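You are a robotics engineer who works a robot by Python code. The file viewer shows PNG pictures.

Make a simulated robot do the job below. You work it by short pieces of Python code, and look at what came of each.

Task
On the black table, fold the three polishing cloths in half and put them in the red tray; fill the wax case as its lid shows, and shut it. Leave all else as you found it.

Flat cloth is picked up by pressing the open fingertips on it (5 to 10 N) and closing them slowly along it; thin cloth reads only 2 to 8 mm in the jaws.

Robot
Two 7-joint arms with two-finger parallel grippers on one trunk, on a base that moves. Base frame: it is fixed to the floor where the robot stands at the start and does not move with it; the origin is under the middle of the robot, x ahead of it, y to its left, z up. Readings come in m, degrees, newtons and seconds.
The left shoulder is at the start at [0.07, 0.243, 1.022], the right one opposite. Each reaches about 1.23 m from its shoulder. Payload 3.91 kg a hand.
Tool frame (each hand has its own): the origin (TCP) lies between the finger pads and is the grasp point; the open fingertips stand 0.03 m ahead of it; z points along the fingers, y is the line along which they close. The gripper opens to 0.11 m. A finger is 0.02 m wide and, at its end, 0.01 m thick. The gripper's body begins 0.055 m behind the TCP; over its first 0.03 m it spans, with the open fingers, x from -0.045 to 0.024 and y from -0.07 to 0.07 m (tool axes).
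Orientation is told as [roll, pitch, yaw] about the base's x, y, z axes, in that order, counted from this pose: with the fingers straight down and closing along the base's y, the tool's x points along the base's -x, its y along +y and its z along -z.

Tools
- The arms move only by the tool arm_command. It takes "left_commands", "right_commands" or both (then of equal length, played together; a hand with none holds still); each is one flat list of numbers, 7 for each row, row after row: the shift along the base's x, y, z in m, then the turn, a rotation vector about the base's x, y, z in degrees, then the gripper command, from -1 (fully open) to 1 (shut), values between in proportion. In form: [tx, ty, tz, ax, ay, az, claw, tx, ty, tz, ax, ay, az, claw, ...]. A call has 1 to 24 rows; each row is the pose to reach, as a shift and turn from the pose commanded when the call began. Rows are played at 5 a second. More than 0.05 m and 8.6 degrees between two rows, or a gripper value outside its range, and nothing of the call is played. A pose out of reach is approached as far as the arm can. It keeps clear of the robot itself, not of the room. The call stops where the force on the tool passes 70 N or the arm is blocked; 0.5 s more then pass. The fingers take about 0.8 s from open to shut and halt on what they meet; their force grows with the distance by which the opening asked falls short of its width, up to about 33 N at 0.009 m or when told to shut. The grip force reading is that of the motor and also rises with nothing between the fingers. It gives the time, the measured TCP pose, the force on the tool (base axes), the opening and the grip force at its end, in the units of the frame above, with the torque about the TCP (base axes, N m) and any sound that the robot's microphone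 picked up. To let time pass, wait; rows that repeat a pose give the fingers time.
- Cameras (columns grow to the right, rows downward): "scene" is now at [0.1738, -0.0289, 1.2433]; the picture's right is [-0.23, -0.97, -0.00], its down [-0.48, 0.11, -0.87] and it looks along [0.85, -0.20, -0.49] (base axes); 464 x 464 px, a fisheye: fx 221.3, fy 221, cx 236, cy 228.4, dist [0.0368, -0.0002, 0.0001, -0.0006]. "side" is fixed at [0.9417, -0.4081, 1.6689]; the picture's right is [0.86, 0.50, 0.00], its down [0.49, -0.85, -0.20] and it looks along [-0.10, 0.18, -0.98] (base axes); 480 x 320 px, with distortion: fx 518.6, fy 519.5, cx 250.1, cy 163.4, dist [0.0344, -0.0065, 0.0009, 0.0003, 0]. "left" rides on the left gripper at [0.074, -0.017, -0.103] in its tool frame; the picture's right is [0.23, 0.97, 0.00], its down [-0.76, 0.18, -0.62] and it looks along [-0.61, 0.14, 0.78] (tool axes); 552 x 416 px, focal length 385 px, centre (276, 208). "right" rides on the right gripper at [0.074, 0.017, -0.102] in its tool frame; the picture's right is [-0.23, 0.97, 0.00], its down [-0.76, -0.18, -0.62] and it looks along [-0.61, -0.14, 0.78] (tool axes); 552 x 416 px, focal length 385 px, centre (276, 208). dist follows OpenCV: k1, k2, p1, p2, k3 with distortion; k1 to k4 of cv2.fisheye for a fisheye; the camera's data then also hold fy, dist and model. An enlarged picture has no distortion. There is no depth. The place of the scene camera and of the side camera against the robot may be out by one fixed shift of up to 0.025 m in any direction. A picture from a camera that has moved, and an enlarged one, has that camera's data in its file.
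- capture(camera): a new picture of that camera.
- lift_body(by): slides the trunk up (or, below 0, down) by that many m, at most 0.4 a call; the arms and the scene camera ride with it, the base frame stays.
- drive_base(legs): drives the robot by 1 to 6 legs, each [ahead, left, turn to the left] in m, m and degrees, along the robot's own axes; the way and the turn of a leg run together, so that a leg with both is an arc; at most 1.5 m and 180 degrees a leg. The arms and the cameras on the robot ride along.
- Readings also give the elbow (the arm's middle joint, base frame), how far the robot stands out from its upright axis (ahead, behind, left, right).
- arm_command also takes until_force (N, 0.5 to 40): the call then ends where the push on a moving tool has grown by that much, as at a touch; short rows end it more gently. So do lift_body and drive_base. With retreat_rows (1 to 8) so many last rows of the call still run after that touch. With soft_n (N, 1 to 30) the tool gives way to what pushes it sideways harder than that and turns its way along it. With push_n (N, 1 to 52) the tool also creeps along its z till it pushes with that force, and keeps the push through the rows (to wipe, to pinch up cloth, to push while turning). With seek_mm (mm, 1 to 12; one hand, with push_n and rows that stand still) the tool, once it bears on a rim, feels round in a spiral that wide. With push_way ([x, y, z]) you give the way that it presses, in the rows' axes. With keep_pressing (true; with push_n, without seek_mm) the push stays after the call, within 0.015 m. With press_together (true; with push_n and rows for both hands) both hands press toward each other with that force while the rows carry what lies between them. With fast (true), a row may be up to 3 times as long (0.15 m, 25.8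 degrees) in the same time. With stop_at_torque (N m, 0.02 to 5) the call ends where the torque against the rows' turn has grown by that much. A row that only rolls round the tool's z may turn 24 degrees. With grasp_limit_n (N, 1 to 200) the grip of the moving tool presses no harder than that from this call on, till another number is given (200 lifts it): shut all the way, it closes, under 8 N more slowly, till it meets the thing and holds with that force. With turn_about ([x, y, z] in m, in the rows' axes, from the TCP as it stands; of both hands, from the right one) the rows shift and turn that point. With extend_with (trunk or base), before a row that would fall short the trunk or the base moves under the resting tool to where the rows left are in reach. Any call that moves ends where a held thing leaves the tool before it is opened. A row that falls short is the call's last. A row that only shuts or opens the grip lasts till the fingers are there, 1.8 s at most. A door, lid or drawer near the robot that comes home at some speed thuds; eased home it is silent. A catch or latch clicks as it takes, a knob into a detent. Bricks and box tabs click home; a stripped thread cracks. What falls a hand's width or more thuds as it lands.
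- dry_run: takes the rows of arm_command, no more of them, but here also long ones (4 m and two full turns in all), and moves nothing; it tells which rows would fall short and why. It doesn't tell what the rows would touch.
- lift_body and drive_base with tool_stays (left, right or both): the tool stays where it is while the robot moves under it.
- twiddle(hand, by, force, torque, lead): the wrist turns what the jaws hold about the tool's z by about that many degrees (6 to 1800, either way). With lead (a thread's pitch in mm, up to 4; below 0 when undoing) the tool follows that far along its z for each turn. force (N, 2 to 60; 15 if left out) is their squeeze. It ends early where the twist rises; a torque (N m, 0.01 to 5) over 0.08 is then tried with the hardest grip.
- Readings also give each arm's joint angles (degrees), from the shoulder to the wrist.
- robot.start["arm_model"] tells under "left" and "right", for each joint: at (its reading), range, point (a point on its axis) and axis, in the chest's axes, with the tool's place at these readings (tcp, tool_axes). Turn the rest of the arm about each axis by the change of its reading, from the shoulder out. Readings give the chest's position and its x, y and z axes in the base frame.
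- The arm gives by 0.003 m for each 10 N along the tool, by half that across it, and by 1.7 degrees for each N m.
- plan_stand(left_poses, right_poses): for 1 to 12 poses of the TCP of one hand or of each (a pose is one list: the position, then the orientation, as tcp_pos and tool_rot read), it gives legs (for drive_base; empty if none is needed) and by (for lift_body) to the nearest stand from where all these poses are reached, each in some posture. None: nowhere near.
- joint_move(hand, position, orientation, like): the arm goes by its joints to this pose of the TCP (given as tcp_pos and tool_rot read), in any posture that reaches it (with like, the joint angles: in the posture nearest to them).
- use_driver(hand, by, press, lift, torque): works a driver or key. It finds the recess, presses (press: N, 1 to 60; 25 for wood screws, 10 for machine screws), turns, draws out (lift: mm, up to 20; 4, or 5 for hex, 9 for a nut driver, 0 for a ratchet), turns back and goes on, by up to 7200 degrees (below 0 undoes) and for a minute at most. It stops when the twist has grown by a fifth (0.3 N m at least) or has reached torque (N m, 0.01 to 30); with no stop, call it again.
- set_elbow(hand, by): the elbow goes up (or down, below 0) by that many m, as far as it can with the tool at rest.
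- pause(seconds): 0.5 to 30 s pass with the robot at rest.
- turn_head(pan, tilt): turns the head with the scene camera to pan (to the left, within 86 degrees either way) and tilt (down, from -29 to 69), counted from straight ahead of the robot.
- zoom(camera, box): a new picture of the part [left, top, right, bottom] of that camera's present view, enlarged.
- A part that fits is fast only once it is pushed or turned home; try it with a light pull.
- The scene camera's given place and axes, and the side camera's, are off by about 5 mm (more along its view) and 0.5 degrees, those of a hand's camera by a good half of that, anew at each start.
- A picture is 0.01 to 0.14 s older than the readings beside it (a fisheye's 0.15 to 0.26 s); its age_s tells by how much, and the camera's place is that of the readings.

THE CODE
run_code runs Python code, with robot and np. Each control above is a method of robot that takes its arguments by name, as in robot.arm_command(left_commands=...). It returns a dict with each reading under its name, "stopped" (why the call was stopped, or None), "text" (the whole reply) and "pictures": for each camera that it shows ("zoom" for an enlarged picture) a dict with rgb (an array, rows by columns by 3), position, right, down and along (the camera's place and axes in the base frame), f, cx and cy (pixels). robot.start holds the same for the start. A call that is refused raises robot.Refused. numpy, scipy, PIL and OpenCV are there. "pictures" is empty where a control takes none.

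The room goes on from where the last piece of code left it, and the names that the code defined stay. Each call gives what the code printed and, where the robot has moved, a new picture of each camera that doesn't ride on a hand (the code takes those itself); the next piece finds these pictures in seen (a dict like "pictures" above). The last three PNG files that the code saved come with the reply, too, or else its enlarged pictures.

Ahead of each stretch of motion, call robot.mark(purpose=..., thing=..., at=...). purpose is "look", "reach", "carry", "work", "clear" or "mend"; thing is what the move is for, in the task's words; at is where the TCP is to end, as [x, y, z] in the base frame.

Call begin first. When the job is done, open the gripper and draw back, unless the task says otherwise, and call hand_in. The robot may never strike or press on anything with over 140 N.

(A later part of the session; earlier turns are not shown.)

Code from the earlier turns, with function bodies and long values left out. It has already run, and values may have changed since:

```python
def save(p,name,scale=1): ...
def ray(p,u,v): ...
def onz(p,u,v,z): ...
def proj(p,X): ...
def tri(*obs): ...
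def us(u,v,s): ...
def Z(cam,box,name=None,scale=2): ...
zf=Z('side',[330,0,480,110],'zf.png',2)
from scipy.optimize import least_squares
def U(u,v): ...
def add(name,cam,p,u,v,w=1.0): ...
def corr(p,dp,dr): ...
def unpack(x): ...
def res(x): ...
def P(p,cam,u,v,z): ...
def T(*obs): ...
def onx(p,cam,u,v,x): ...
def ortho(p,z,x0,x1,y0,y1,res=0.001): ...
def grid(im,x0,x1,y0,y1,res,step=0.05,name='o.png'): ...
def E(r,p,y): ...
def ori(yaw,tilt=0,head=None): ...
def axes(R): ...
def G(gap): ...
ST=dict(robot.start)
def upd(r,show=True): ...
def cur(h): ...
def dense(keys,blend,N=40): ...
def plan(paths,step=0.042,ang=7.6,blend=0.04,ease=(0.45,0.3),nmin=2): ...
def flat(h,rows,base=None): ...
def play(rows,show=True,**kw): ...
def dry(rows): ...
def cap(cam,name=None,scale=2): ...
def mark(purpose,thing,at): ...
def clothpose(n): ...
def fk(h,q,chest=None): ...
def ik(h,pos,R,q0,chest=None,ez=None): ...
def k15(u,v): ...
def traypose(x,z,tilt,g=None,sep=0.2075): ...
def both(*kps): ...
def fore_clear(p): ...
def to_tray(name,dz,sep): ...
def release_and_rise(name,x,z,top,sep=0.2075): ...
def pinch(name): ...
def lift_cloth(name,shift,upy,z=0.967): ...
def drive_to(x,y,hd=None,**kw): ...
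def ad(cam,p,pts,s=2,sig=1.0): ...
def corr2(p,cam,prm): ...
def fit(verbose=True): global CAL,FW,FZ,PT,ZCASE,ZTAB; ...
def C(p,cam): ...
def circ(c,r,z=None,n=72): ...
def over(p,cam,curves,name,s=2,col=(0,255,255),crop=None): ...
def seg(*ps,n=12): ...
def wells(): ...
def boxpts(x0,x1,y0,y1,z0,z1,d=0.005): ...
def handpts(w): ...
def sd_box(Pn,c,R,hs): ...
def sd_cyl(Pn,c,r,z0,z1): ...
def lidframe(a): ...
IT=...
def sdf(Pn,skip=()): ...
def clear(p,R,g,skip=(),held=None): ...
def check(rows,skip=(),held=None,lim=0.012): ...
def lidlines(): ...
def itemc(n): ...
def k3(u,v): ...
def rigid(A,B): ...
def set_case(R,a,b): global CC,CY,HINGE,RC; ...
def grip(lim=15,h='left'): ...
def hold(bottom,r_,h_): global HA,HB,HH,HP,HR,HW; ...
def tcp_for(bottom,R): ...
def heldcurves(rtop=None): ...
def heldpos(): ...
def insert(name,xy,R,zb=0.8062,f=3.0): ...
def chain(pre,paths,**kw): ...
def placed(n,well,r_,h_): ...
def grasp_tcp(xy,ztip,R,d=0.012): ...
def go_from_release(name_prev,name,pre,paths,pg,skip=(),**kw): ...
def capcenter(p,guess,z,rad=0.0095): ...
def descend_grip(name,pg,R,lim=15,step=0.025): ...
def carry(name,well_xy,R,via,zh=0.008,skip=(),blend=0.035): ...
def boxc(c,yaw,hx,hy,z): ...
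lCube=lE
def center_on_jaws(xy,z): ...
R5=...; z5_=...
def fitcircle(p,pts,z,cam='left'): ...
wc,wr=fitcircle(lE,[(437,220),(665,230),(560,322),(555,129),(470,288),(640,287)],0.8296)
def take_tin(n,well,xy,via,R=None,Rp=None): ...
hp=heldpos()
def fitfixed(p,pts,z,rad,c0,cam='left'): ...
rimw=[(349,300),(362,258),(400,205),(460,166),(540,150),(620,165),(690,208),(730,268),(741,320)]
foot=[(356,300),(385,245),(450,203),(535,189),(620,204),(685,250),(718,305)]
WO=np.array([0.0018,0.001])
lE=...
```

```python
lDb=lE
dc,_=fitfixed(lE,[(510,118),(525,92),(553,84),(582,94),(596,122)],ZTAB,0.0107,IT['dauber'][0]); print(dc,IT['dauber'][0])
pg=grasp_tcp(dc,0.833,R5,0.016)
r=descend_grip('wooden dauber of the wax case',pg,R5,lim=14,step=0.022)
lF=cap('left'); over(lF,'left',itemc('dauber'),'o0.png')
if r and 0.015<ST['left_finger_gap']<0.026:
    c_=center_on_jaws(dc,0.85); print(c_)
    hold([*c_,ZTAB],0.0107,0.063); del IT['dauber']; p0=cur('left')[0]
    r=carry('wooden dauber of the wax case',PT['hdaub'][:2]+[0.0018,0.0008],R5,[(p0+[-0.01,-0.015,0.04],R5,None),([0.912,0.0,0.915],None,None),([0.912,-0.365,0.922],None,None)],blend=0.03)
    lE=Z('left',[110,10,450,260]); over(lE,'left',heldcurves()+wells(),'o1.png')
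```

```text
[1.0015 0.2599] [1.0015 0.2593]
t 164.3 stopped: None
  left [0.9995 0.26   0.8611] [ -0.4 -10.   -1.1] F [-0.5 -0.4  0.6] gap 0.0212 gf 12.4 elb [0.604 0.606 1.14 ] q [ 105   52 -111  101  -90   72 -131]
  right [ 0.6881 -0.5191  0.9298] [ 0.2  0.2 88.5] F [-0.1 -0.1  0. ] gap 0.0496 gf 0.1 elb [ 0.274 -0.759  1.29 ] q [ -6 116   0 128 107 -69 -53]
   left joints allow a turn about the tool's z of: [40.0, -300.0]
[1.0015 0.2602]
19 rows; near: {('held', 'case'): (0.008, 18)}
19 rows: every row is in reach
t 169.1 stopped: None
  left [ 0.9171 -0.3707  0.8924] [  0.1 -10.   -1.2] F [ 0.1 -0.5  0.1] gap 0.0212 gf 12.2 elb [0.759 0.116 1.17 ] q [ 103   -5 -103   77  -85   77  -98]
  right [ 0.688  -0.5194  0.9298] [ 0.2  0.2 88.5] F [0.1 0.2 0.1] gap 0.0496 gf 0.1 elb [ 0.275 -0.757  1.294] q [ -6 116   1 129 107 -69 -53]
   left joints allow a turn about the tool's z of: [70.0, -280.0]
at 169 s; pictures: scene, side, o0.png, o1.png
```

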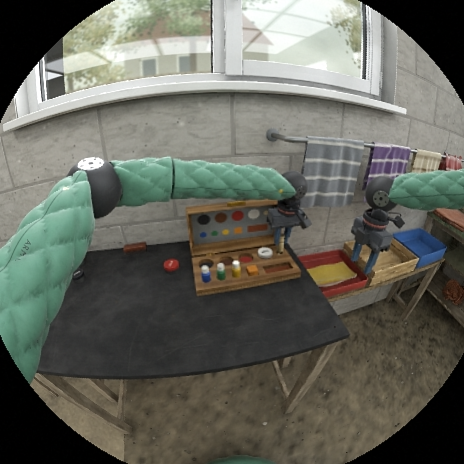

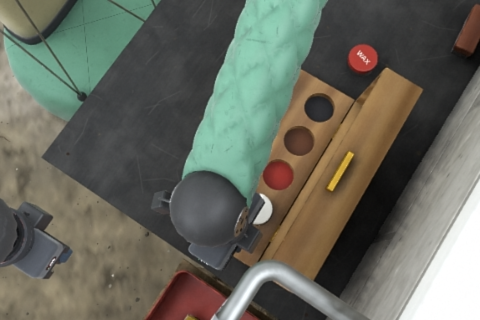

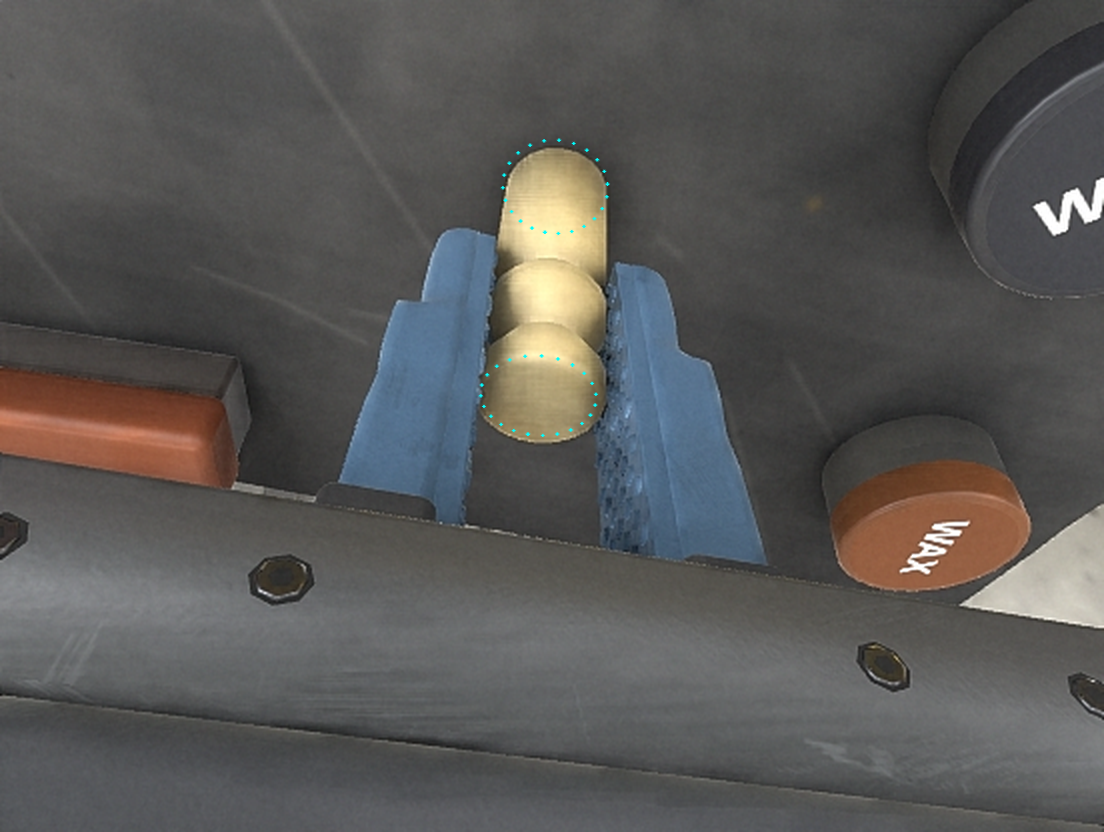

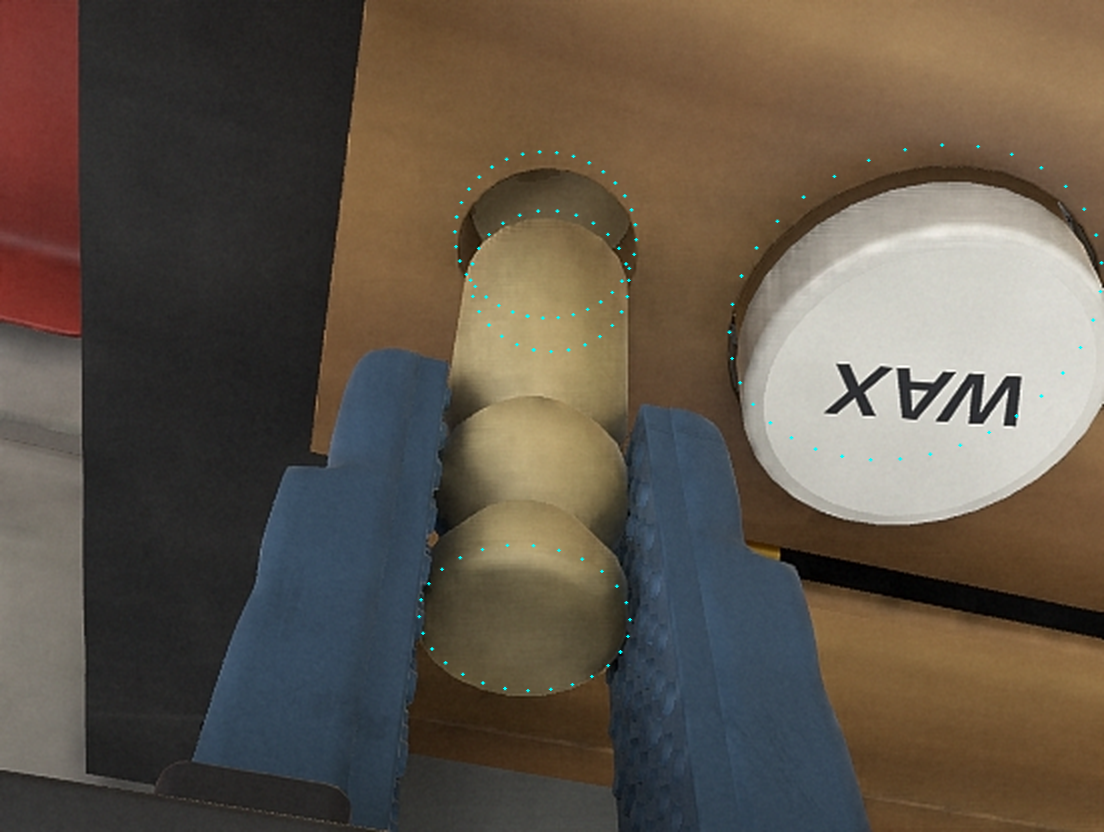

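```python
r=insert('wooden dauber of the wax case',PT['hdaub'][:2]+[0.0016,0.0005],R5,zb=0.808)
if heldpos()[2]<0.812:
    placed('dauber','hdaub',.0107,.063)
    p0,R0_=cur('left'); g=G(0.036)
    pg=grasp_tcp(IT['red'][0]+[0.0005,0.0008],0.8198,R5,0.005)
    r=go_from_release('wooden dauber of the wax case','red wax tin',[(p0,R5,g)],[(p0+[-0.006,0.0,0.055],R5,g),([0.91,-0.2,0.918],None,G(0.06)),([0.925,-0.02,0.902],R5,G(0.068)),(pg-0.033*z5_,R5,None)],pg,blend=0.022)
    lE=cap('left'); over(lE,'left',itemc('red')+wells(),'o1.png')
    d2=Z('side',[165,40,375,290]); over(d2,'side',wells(),'o2.png',2)
```

```text
t 171.0 stopped: stopped in row 5 (left hand): the force on the tool changed by as much as was asked; the commanded pose now lies on the row's line, as far along as the tool got
  left [ 0.9161 -0.3719  0.8702] [  0.2 -10.   -1.7] F [-0.2 -0.7  0.2] gap 0.0212 gf 12.6 elb [0.761 0.114 1.158] q [ 102   -5 -104   77  -86   76  -98]
  right [ 0.688  -0.5194  0.9297] [ 0.2  0.2 88.5] F [-0.1  0.1  0. ] gap 0.0496 gf 0.1 elb [ 0.275 -0.757  1.293] q [ -6 116   1 129 107 -69 -53]
   left joints allow a turn about the tool's z of: [70.0, -270.0] | stopped in row 5 (left hand): the force on the tool changed by as much as was asked; the commanded pose now lies on the row's line, as far along as the tool got
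held bottom [ 0.9182 -0.3711  0.8099]
14 rows; near: {('fing', 'white'): (0.0023, 0), ('fing', 'dauber'): (0.0066, 1)}
14 rows: every row is in reach
opened 0.0362
t 175.6 stopped: None
  left [0.9371 0.0039 0.8807] [-0.1 -9.9 -1.2] F [ 0.  -0.6  0.2] gap 0.0676 gf 0.1 elb [0.707 0.461 1.174] q [ 105   32 -108  105  -90   74 -107]
  right [ 0.6882 -0.5192  0.9297] [ 0.2  0.2 88.5] F [ 0.1 -0.1  0.1] gap 0.0496 gf 0.1 elb [ 0.274 -0.758  1.291] q [ -6 116   0 128 107 -69 -53]
   left joints allow a turn about the tool's z of: [60.0, -280.0]
at 176 s; pictures: scene, side, o1.png, o2.png
```

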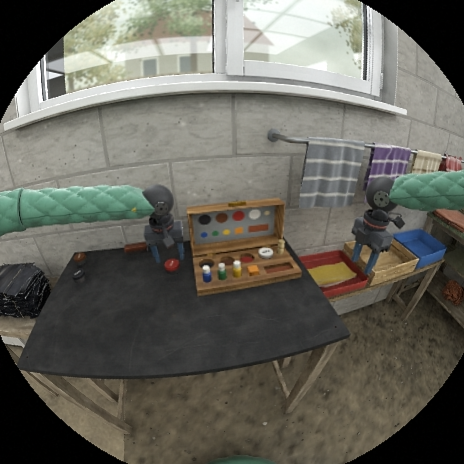

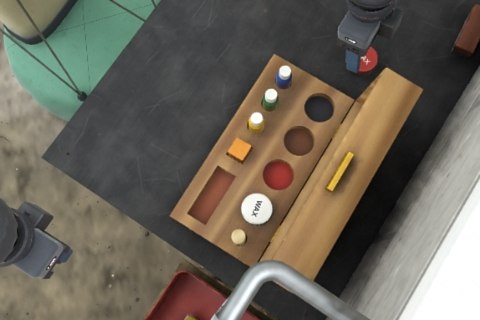

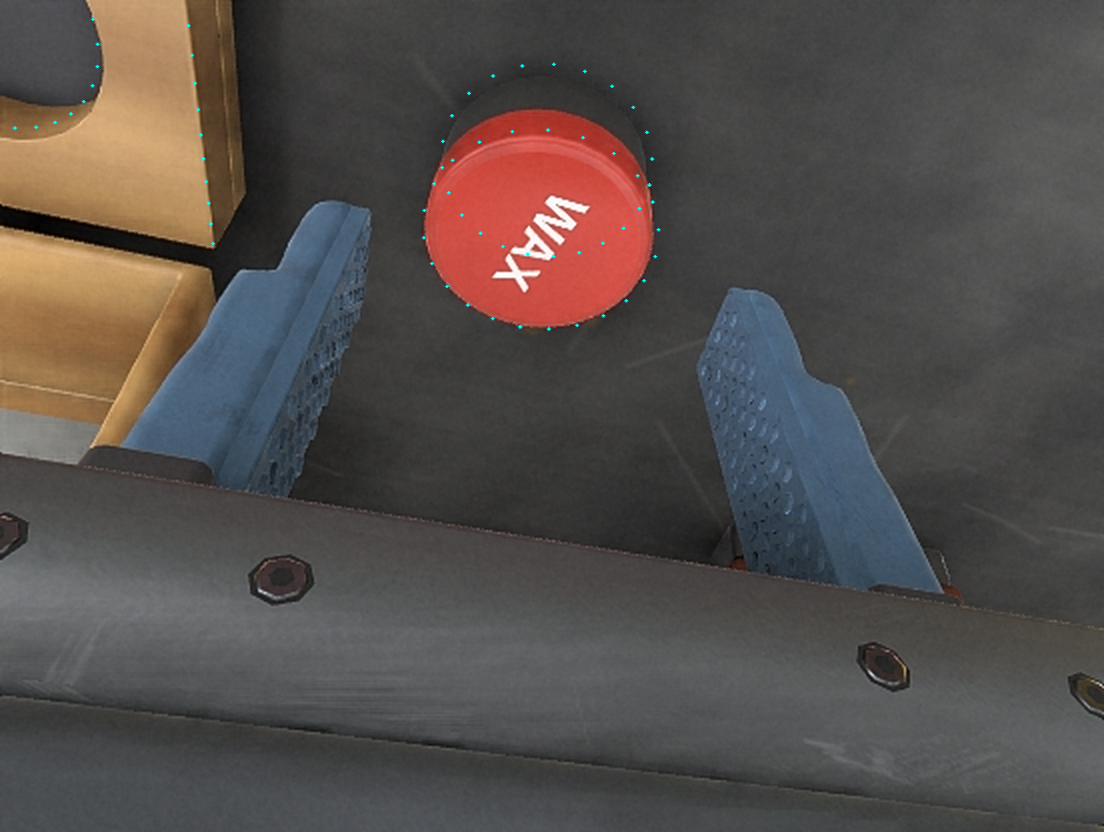

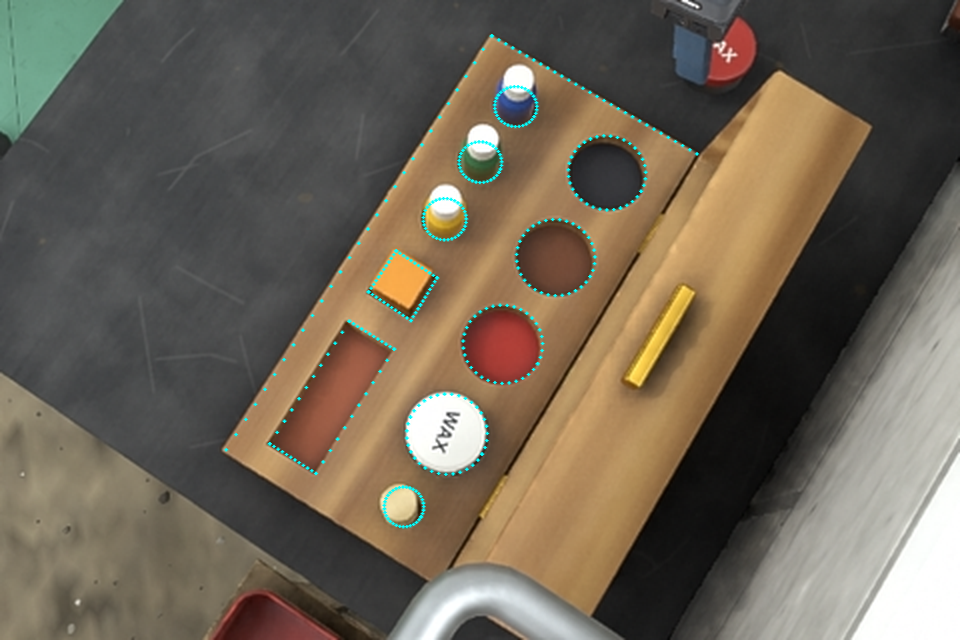

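```python
rc,rr=fitcircle(lE,[(425,225),(653,232),(540,327),(545,138),(460,300),(625,298)],0.8296); print(rc,rr)
WO=np.array([0.0016,0.0008])
lE=take_tin('red','hred',rc,[([0.915,-0.07,0.90],None,None)])
```

```text
[0.9473 0.002 ] 0.024751939487224345
t 178.5 stopped: None
  left [0.9434 0.0009 0.8477] [ 0.4 -9.9 -1.8] F [ 0.1 -0.4  0.2] gap 0.0488 gf 13.1 elb [0.715 0.453 1.156] q [ 103   31 -109  104  -92   73 -107]
  right [ 0.6881 -0.5193  0.9298] [ 0.2  0.2 88.5] F [0.1 0.  0.1] gap 0.0496 gf 0.1 elb [ 0.274 -0.758  1.291] q [ -6 116   0 128 107 -69 -53]
   left joints allow a turn about the tool's z of: [60.0, -280.0]
[0.9473 0.0012]
9 rows; near: {('held', 'case'): (0.0079, 8)}
9 rows: every row is in reach
t 180.7 stopped: None
  left [ 0.917  -0.2476  0.8794] [ -0.2 -10.2  -1.1] F [-0.1 -0.4 -0.3] gap 0.0488 gf 13.2 elb [0.768 0.238 1.172] q [ 103    8 -104   91  -88   76  -97]
  right [ 0.688  -0.5188  0.93  ] [ 0.2  0.2 88.5] F [-0.4  0.1  0.2] gap 0.0496 gf 0.0 elb [ 0.275 -0.757  1.294] q [ -6 116   1 129 107 -69 -53]
   left joints allow a turn about the tool's z of: [70.0, -270.0]
at 181 s; pictures: scene, side, o1.png
```

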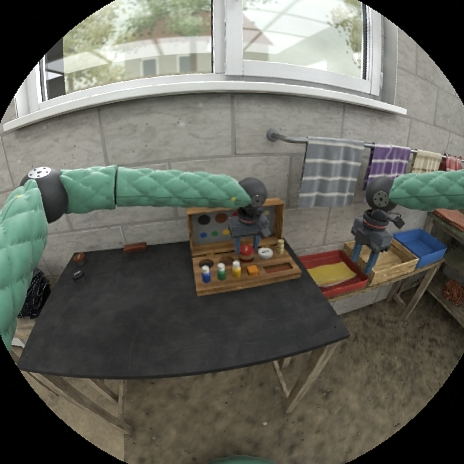

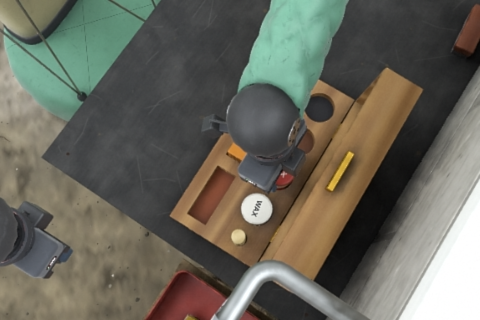

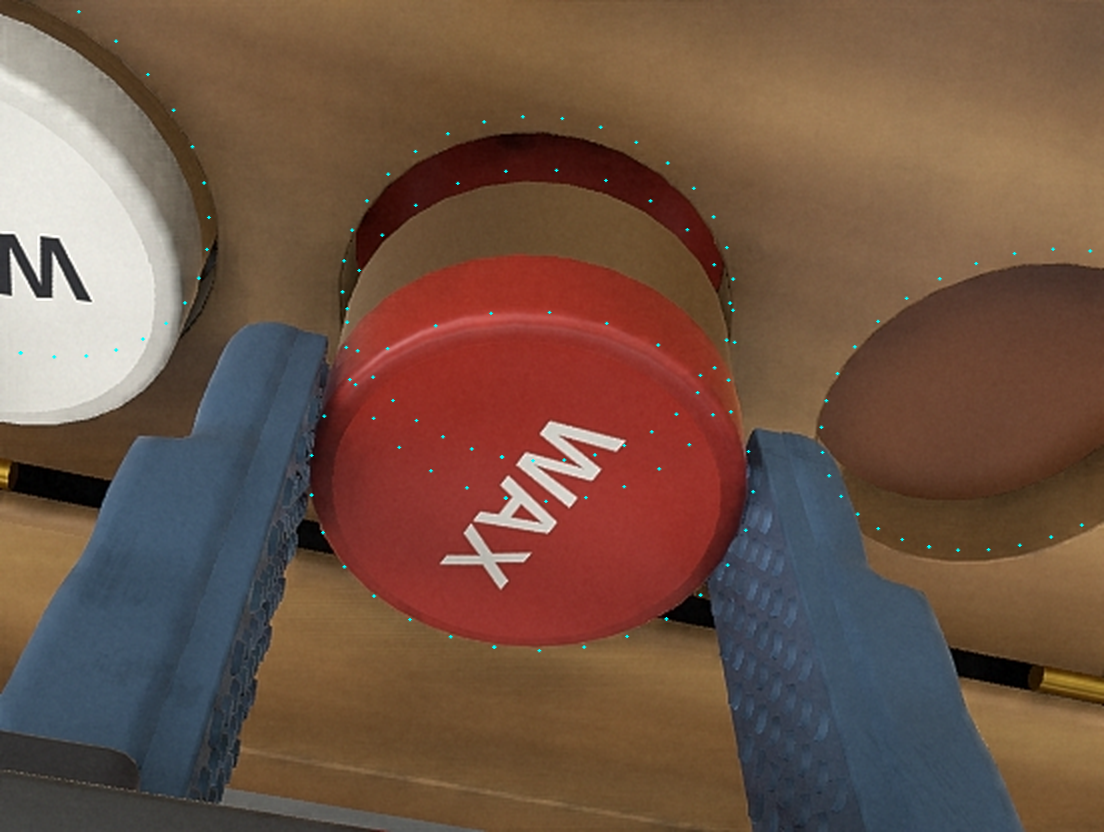

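```python
r=insert('red wax tin',PT['hred'][:2]+[0.0013,0.0005],R5,zb=0.808)
if heldpos()[2]<0.812:
    placed('red','hred',.025,.029)
    p0,R0_=cur('left'); g=G(0.059)
    bc,br=fitcircle(lDb,[(795,432),(957,418),(858,483),(890,383),(930,460),(830,397)],0.8296); print(bc,br,IT['brown'][0])
    IT['brown'][0]=bc
    pg=grasp_tcp(bc,0.8198,R5,0.005)
    r=go_from_release('red wax tin','brown wax tin',[(p0,R5,g)],[(p0+[-0.003,0.002,0.04],R5,g),([0.925,0.0,0.897],None,G(0.068)),([1.045,0.355,0.90],R5,G(0.068)),(pg-0.033*z5_,R5,None)],pg,blend=0.03)
    lE=cap('left'); over(lE,'left',itemc('brown'),'o1.png')
    d2=Z('side',[165,40,375,290]); over(d2,'side',wells(),'o2.png',2)
```

```text
t 182.5 stopped: stopped in row 5 (left hand): the force on the tool changed by as much as was asked; the commanded pose now lies on the row's line, as far along as the tool got
  left [ 0.917  -0.2478  0.8567] [ -0.2 -10.2  -1.1] F [-0.2 -0.4 -0.2] gap 0.0488 gf 13.6 elb [0.77  0.236 1.16 ] q [ 102    8 -105   91  -89   75  -96]
  right [ 0.6881 -0.5193  0.9297] [ 0.2  0.2 88.5] F [-0.7  0.   0. ] gap 0.0496 gf 0.0 elb [ 0.275 -0.757  1.293] q [ -6 116   1 128 107 -69 -53]
   left joints allow a turn about the tool's z of: [70.0, -270.0] | stopped in row 5 (left hand): the force on the tool changed by as much as was asked; the commanded pose now lies on the row's line, as far along as the tool got
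held bottom [ 0.9211 -0.2479  0.8099]
[1.0686 0.3809] 0.02525578696354989 [1.0709 0.3832]
20 rows; near: {('fing', 'case'): (0.0019, 0), ('fing', 'red'): (0.0037, 0), ('fing', 'white'): (0.0052, 0)}
20 rows: every row is in reach
opened 0.0588
t 187.5 stopped: None
  left [1.0586 0.3824 0.8807] [ -0.1 -10.2  -1.5] F [-0.1 -0.6  0.1] gap 0.0688 gf 0.1 elb [0.582 0.627 1.129] q [ 104   55 -108   89  -88   74 -147]
  right [ 0.6881 -0.5185  0.9301] [ 0.2  0.2 88.5] F [-0.2  0.  -0.1] gap 0.0496 gf 0.0 elb [ 0.274 -0.759  1.291] q [ -6 116   0 128 107 -69 -53]
   left joints allow a turn about the tool's z of: [20.0, -320.0]
at 188 s; pictures: scene, side, o1.png, o2.png
```

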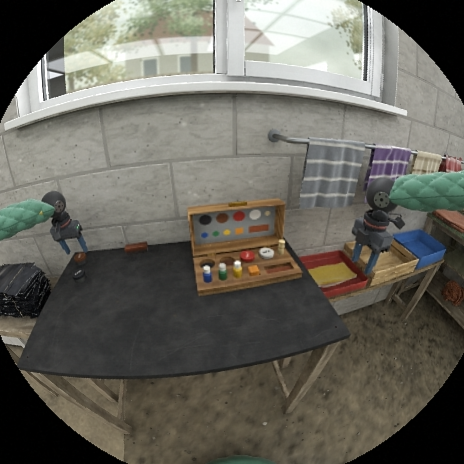

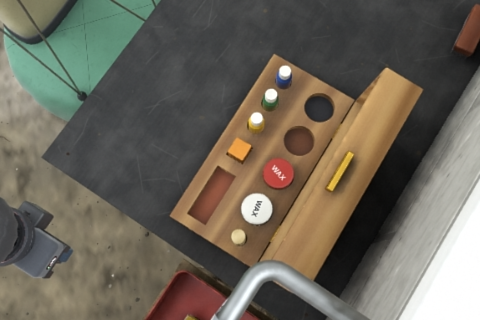

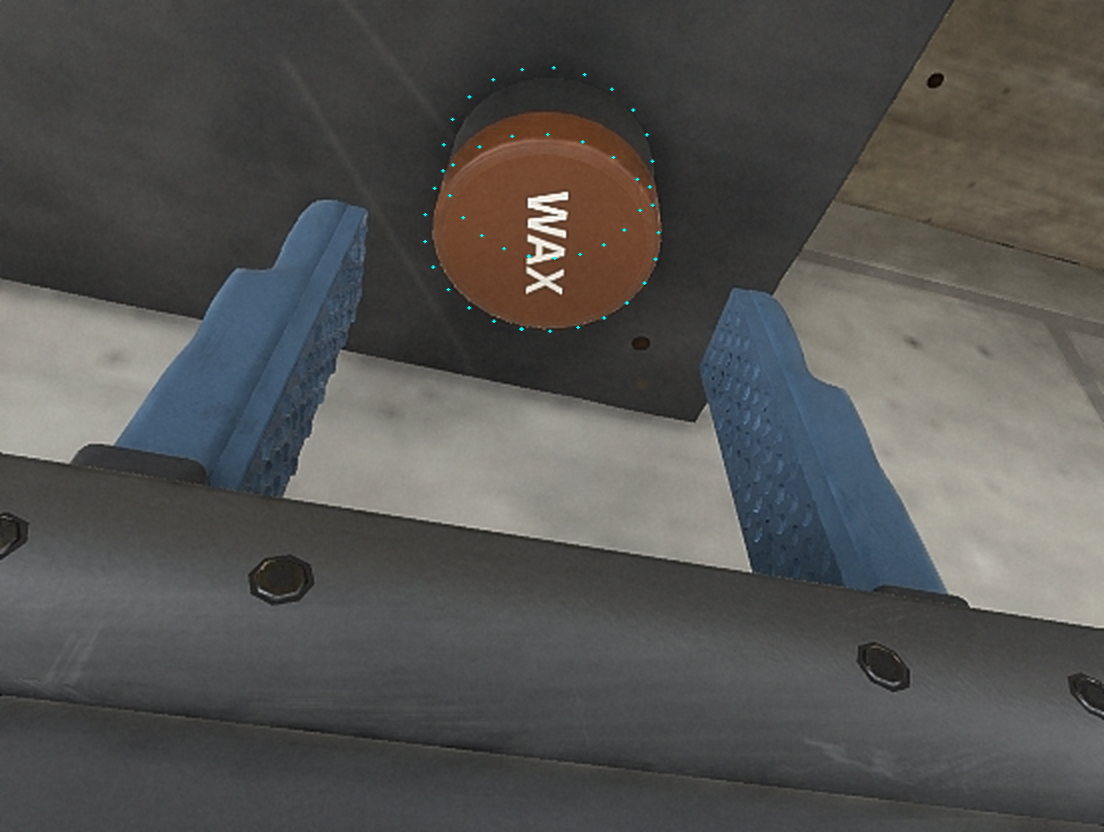

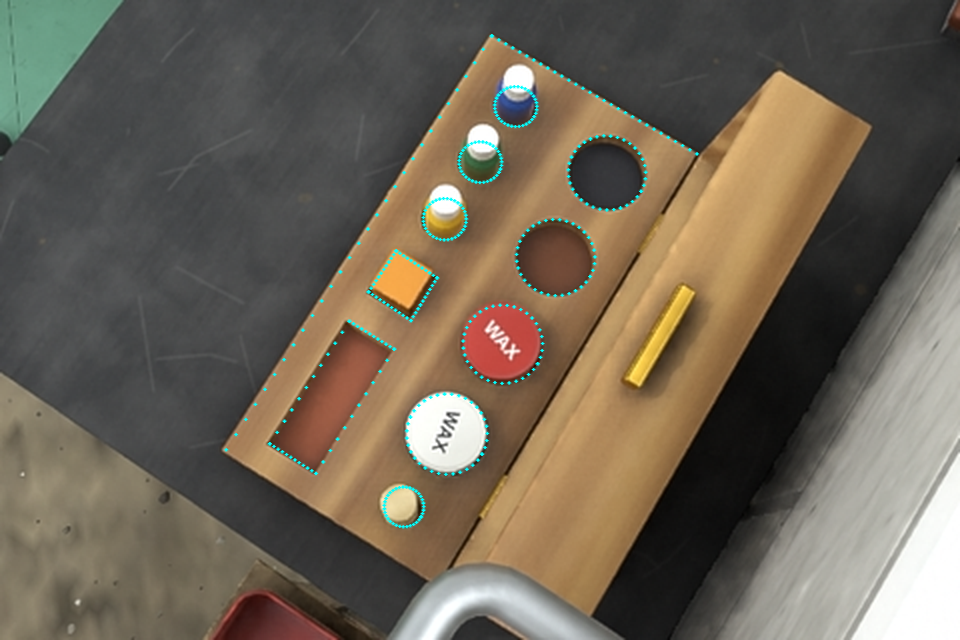

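```python
bc,br=fitcircle(lE,[(433,228),(661,232),(548,329),(548,139),(468,302),(630,301)],0.8296); print(bc,br)
WO=np.array([0.0013,0.0006])
lE=take_tin('brown','hbrown',bc,[([0.922,0.02,0.897],None,None)])
```

```text
[1.069  0.3822] 0.024857288417561182
t 190.5 stopped: None
  left [1.0643 0.3812 0.8482] [  0.2 -10.   -1.3] F [0.3 0.1 1.4] gap 0.0484 gf 16.0 elb [0.591 0.621 1.121] q [ 102   54 -110   87  -88   72 -147]
  right [ 0.688  -0.5187  0.93  ] [ 0.2  0.2 88.5] F [-0.2 -0.1  0.4] gap 0.0496 gf 0.0 elb [ 0.274 -0.759  1.29 ] q [ -6 116   0 128 107 -69 -53]
   left joints allow a turn about the tool's z of: [20.0, -320.0]
[1.069  0.3815]
17 rows; near: {('held', 'case'): (0.008, 16)}
17 rows: every row is in reach
t 194.4 stopped: None
  left [ 0.9182 -0.1802  0.88  ] [-0.3 -9.8 -1.2] F [ 0.3 -0.2 -0.3] gap 0.0484 gf 15.7 elb [0.761 0.302 1.175] q [ 104   15 -105   97  -88   75  -98]
  right [ 0.6879 -0.5188  0.93  ] [ 0.2  0.2 88.5] F [-0.1  0.  -0.1] gap 0.0496 gf 0.0 elb [ 0.274 -0.757  1.293] q [ -6 116   0 128 107 -69 -53]
   left joints allow a turn about the tool's z of: [70.0, -270.0]
at 194 s; pictures: scene, side, o1.png
```

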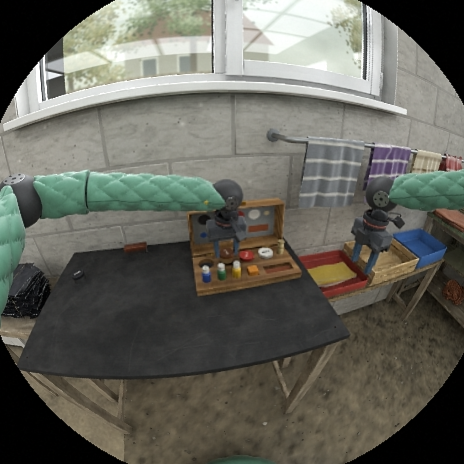

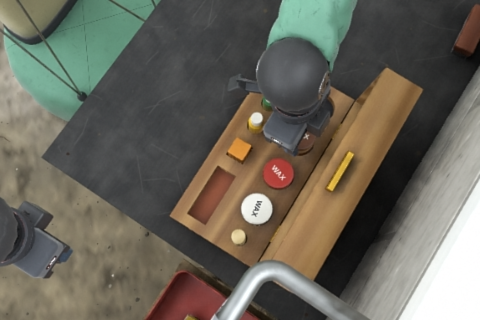

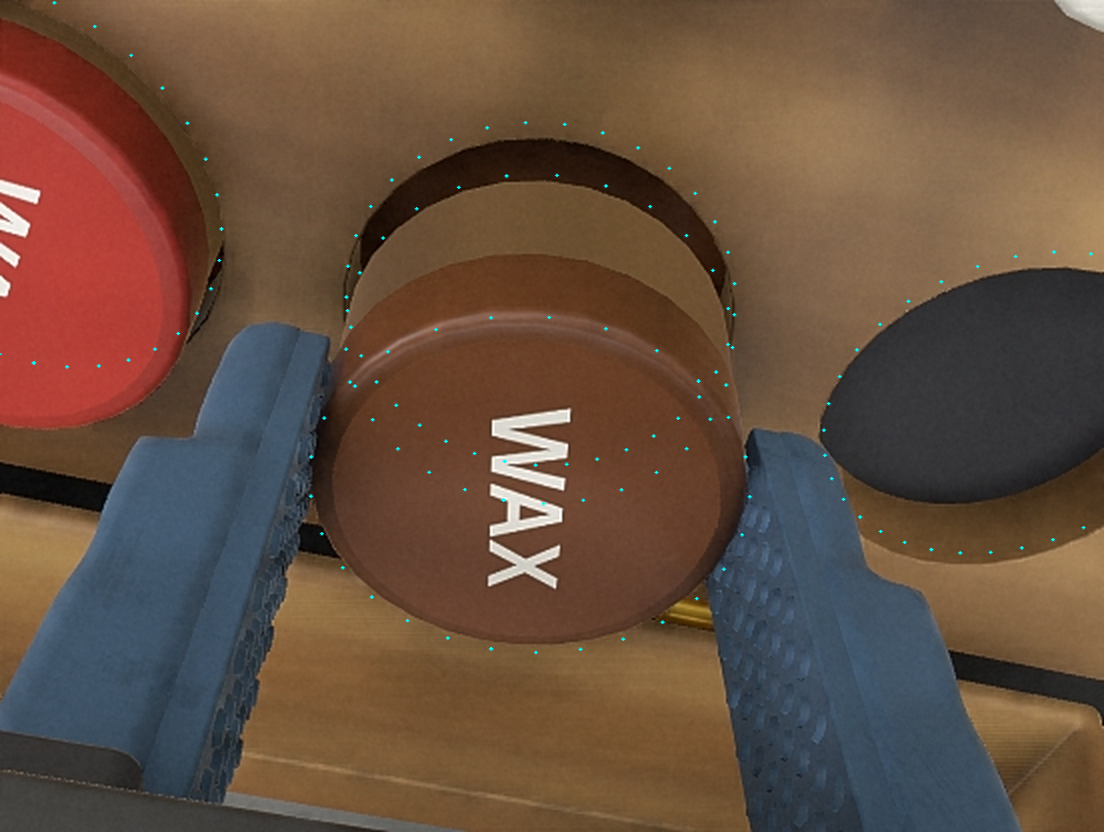

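```python
r=insert('brown wax tin',PT['hbrown'][:2]+[0.0019,0.0004],R5,zb=0.808)
if heldpos()[2]<0.812:
    placed('brown','hbrown',.025,.029)
    p0,R0_=cur('left'); g=G(0.059)
    kc=IT['black'][0]+[-0.001,-0.001]
    pg=grasp_tcp(kc,0.8198,R5,0.005)
    r=go_from_release('brown wax tin','black wax tin',[(p0,R5,g)],[(p0+[-0.003,0.002,0.04],R5,g),([0.92,0.0,0.897],None,G(0.068)),([0.944,0.33,0.897],R5,G(0.068)),(pg-0.033*z5_,R5,None)],pg,blend=0.03)
    lE=cap('left'); over(lE,'left',itemc('black'),'o1.png')
    d2=Z('side',[165,40,375,290]); over(d2,'side',wells(),'o2.png',2)
```

```text
t 196.2 stopped: stopped in row 5 (left hand): the force on the tool changed by as much as was asked; the commanded pose now lies on the row's line, as far along as the tool got
  left [ 0.9188 -0.1803  0.857 ] [  0.2 -10.3  -1.3] F [-0.1 -0.5 -0.3] gap 0.0484 gf 16.1 elb [0.763 0.299 1.163] q [ 102   14 -106   97  -90   74  -98]
  right [ 0.6881 -0.5193  0.9297] [ 0.2  0.2 88.5] F [ 0.1 -0.2  0.3] gap 0.0496 gf 0.1 elb [ 0.275 -0.757  1.293] q [ -6 116   0 128 107 -69 -53]
   left joints allow a turn about the tool's z of: [70.0, -270.0] | stopped in row 5 (left hand): the force on the tool changed by as much as was asked; the commanded pose now lies on the row's line, as far along as the tool got
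held bottom [ 0.9237 -0.18    0.8097]
17 rows; near: {('fing', 'case'): (0.0022, 0), ('fing', 'red'): (0.0038, 0), ('fing', 'brown'): (0.0041, 0)}
17 rows: every row is in reach
opened 0.0594
t 200.6 stopped: None
  left [0.9494 0.351  0.8806] [ -0.1 -10.2  -1.3] F [-0.1 -0.6  0.4] gap 0.0674 gf 0.1 elb [0.524 0.669 1.129] q [ 107   62 -110  106  -91   75 -136]
  right [ 0.6881 -0.5186  0.93  ] [ 0.2  0.2 88.5] F [-0.2  0.1  0. ] gap 0.0496 gf 0.0 elb [ 0.275 -0.758  1.29 ] q [ -6 116   0 128 107 -69 -53]
   left joints allow a turn about the tool's z of: [30.0, -300.0]
at 201 s; pictures: scene, side, o1.png, o2.png
```

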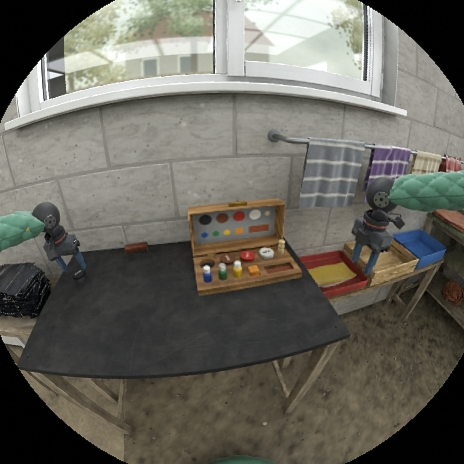

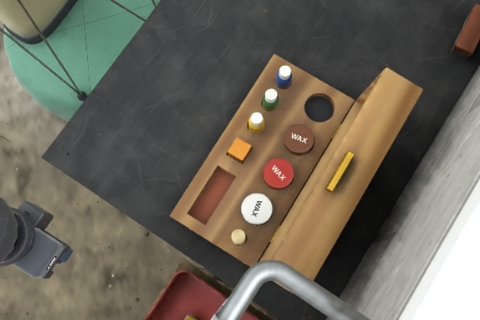

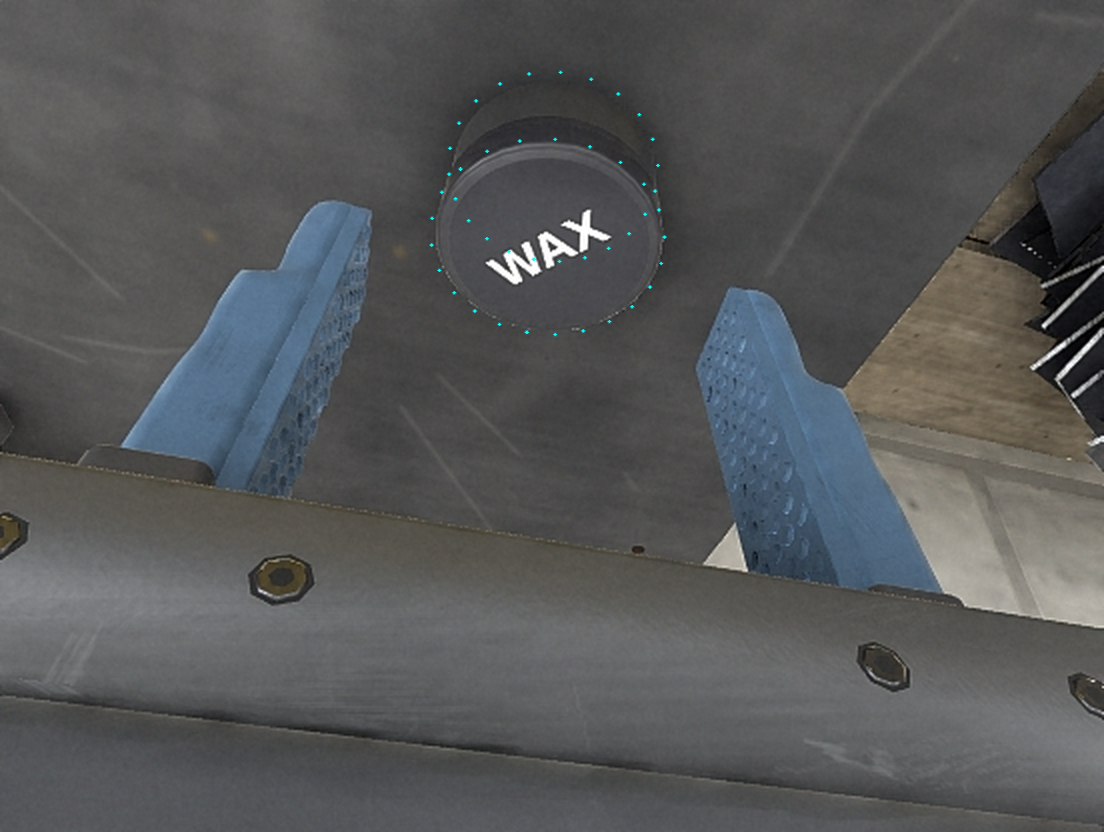

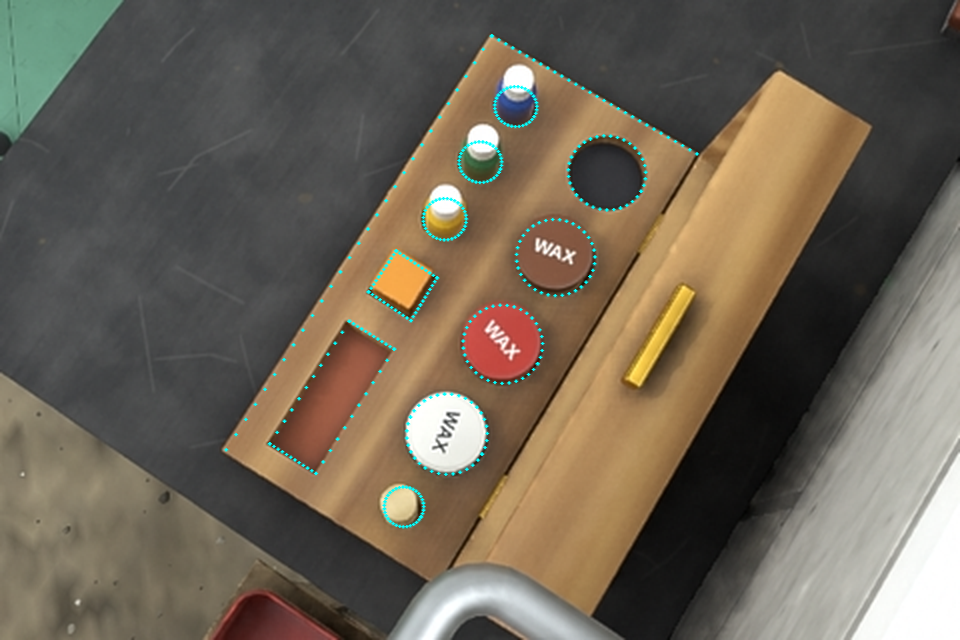

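```python
kc,kr=fitcircle(lE,[(436,230),(662,235),(550,331),(550,142),(470,303),(630,304)],0.8296); print(kc,kr)
WO=np.array([0.0016,0.0005])
lE=take_tin('black','hblack',kc,[([0.92,0.02,0.895],None,None)])
sb=Z('scene',[118,232,154,262]); 
db=Z('side',[435,0,480,62])
print('brush foot', P(lDb,'left',278,278,ZTAB),P(lDb,'left',0,238,ZTAB),P(lCube,'left',328,110,ZTAB),P(lCube,'left',417,432,ZTAB),P(zf,'side',743,308,ZTAB),P(zf,'side',823,347,ZTAB))
for z in(0.834,0.838): print(z,[P(lCube,'left',u,v,z) for u,v in((155,145),(320,110),(420,485))],[P(zf,'side',u,v,z) for u,v in((888,25),(757,283),(860,332))])
save(sb,'o2.png',2); save(db,'o3.png',2)
```

```text
[0.9603 0.3514] 0.024726517512887042
t 203.5 stopped: None
  left [0.9563 0.3517 0.848 ] [  0.  -10.   -1.2] F [ 0.3 -0.2  1.2] gap 0.0484 gf 12.6 elb [0.533 0.665 1.122] q [ 105   61 -112  105  -92   73 -136]
  right [ 0.688  -0.5186  0.93  ] [ 0.2  0.2 88.5] F [0.1 0.  0.2] gap 0.0496 gf 0.0 elb [ 0.275 -0.758  1.29 ] q [ -6 116   0 128 107 -69 -53]
   left joints allow a turn about the tool's z of: [30.0, -310.0]
[0.9603 0.3519]
14 rows; near: {('held', 'case'): (0.0081, 13)}
14 rows: every row is in reach
t 206.8 stopped: None
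  left [ 0.9198 -0.1127  0.8795] [ 0.  -9.9 -1.8] F [-0.4 -0.4 -0.3] gap 0.0484 gf 12.5 elb [0.746 0.364 1.175] q [ 104   21 -106  101  -89   75 -101]
  right [ 0.6879 -0.5187  0.93  ] [ 0.2  0.2 88.5] F [ 0.1 -0.1  0. ] gap 0.0496 gf 0.1 elb [ 0.274 -0.758  1.293] q [ -6 116   0 128 107 -69 -53]
   left joints allow a turn about the tool's z of: [70.0, -270.0]
brush foot [1.0721 0.1848 0.8008] [1.0762 0.1006 0.8008] [1.0749 0.1018 0.8008] [1.0718 0.1902 0.8008] [1.076  0.102  0.8008] [1.1028 0.1028 0.8008]
0.834 [array([1.1021, 0.1009, 0.834 ]), array([1.0686, 0.0985, 0.834 ]), array([1.0668, 0.1871, 0.834 ])] [array([1.0696, 0.1873, 0.834 ]), array([1.0715, 0.0919, 0.834 ]), array([1.1047, 0.0932, 0.834 ])]
0.838 [array([1.1003, 0.1004, 0.838 ]), array([1.0676, 0.0981, 0.838 ]), array([1.0658, 0.1846, 0.838 ])] [array([1.0691, 0.1844, 0.838 ]), array([1.071 , 0.0895, 0.838 ]), array([1.1039, 0.0908, 0.838 ])]
at 207 s; pictures: scene, side, o1.png, o2.png, o3.png
```

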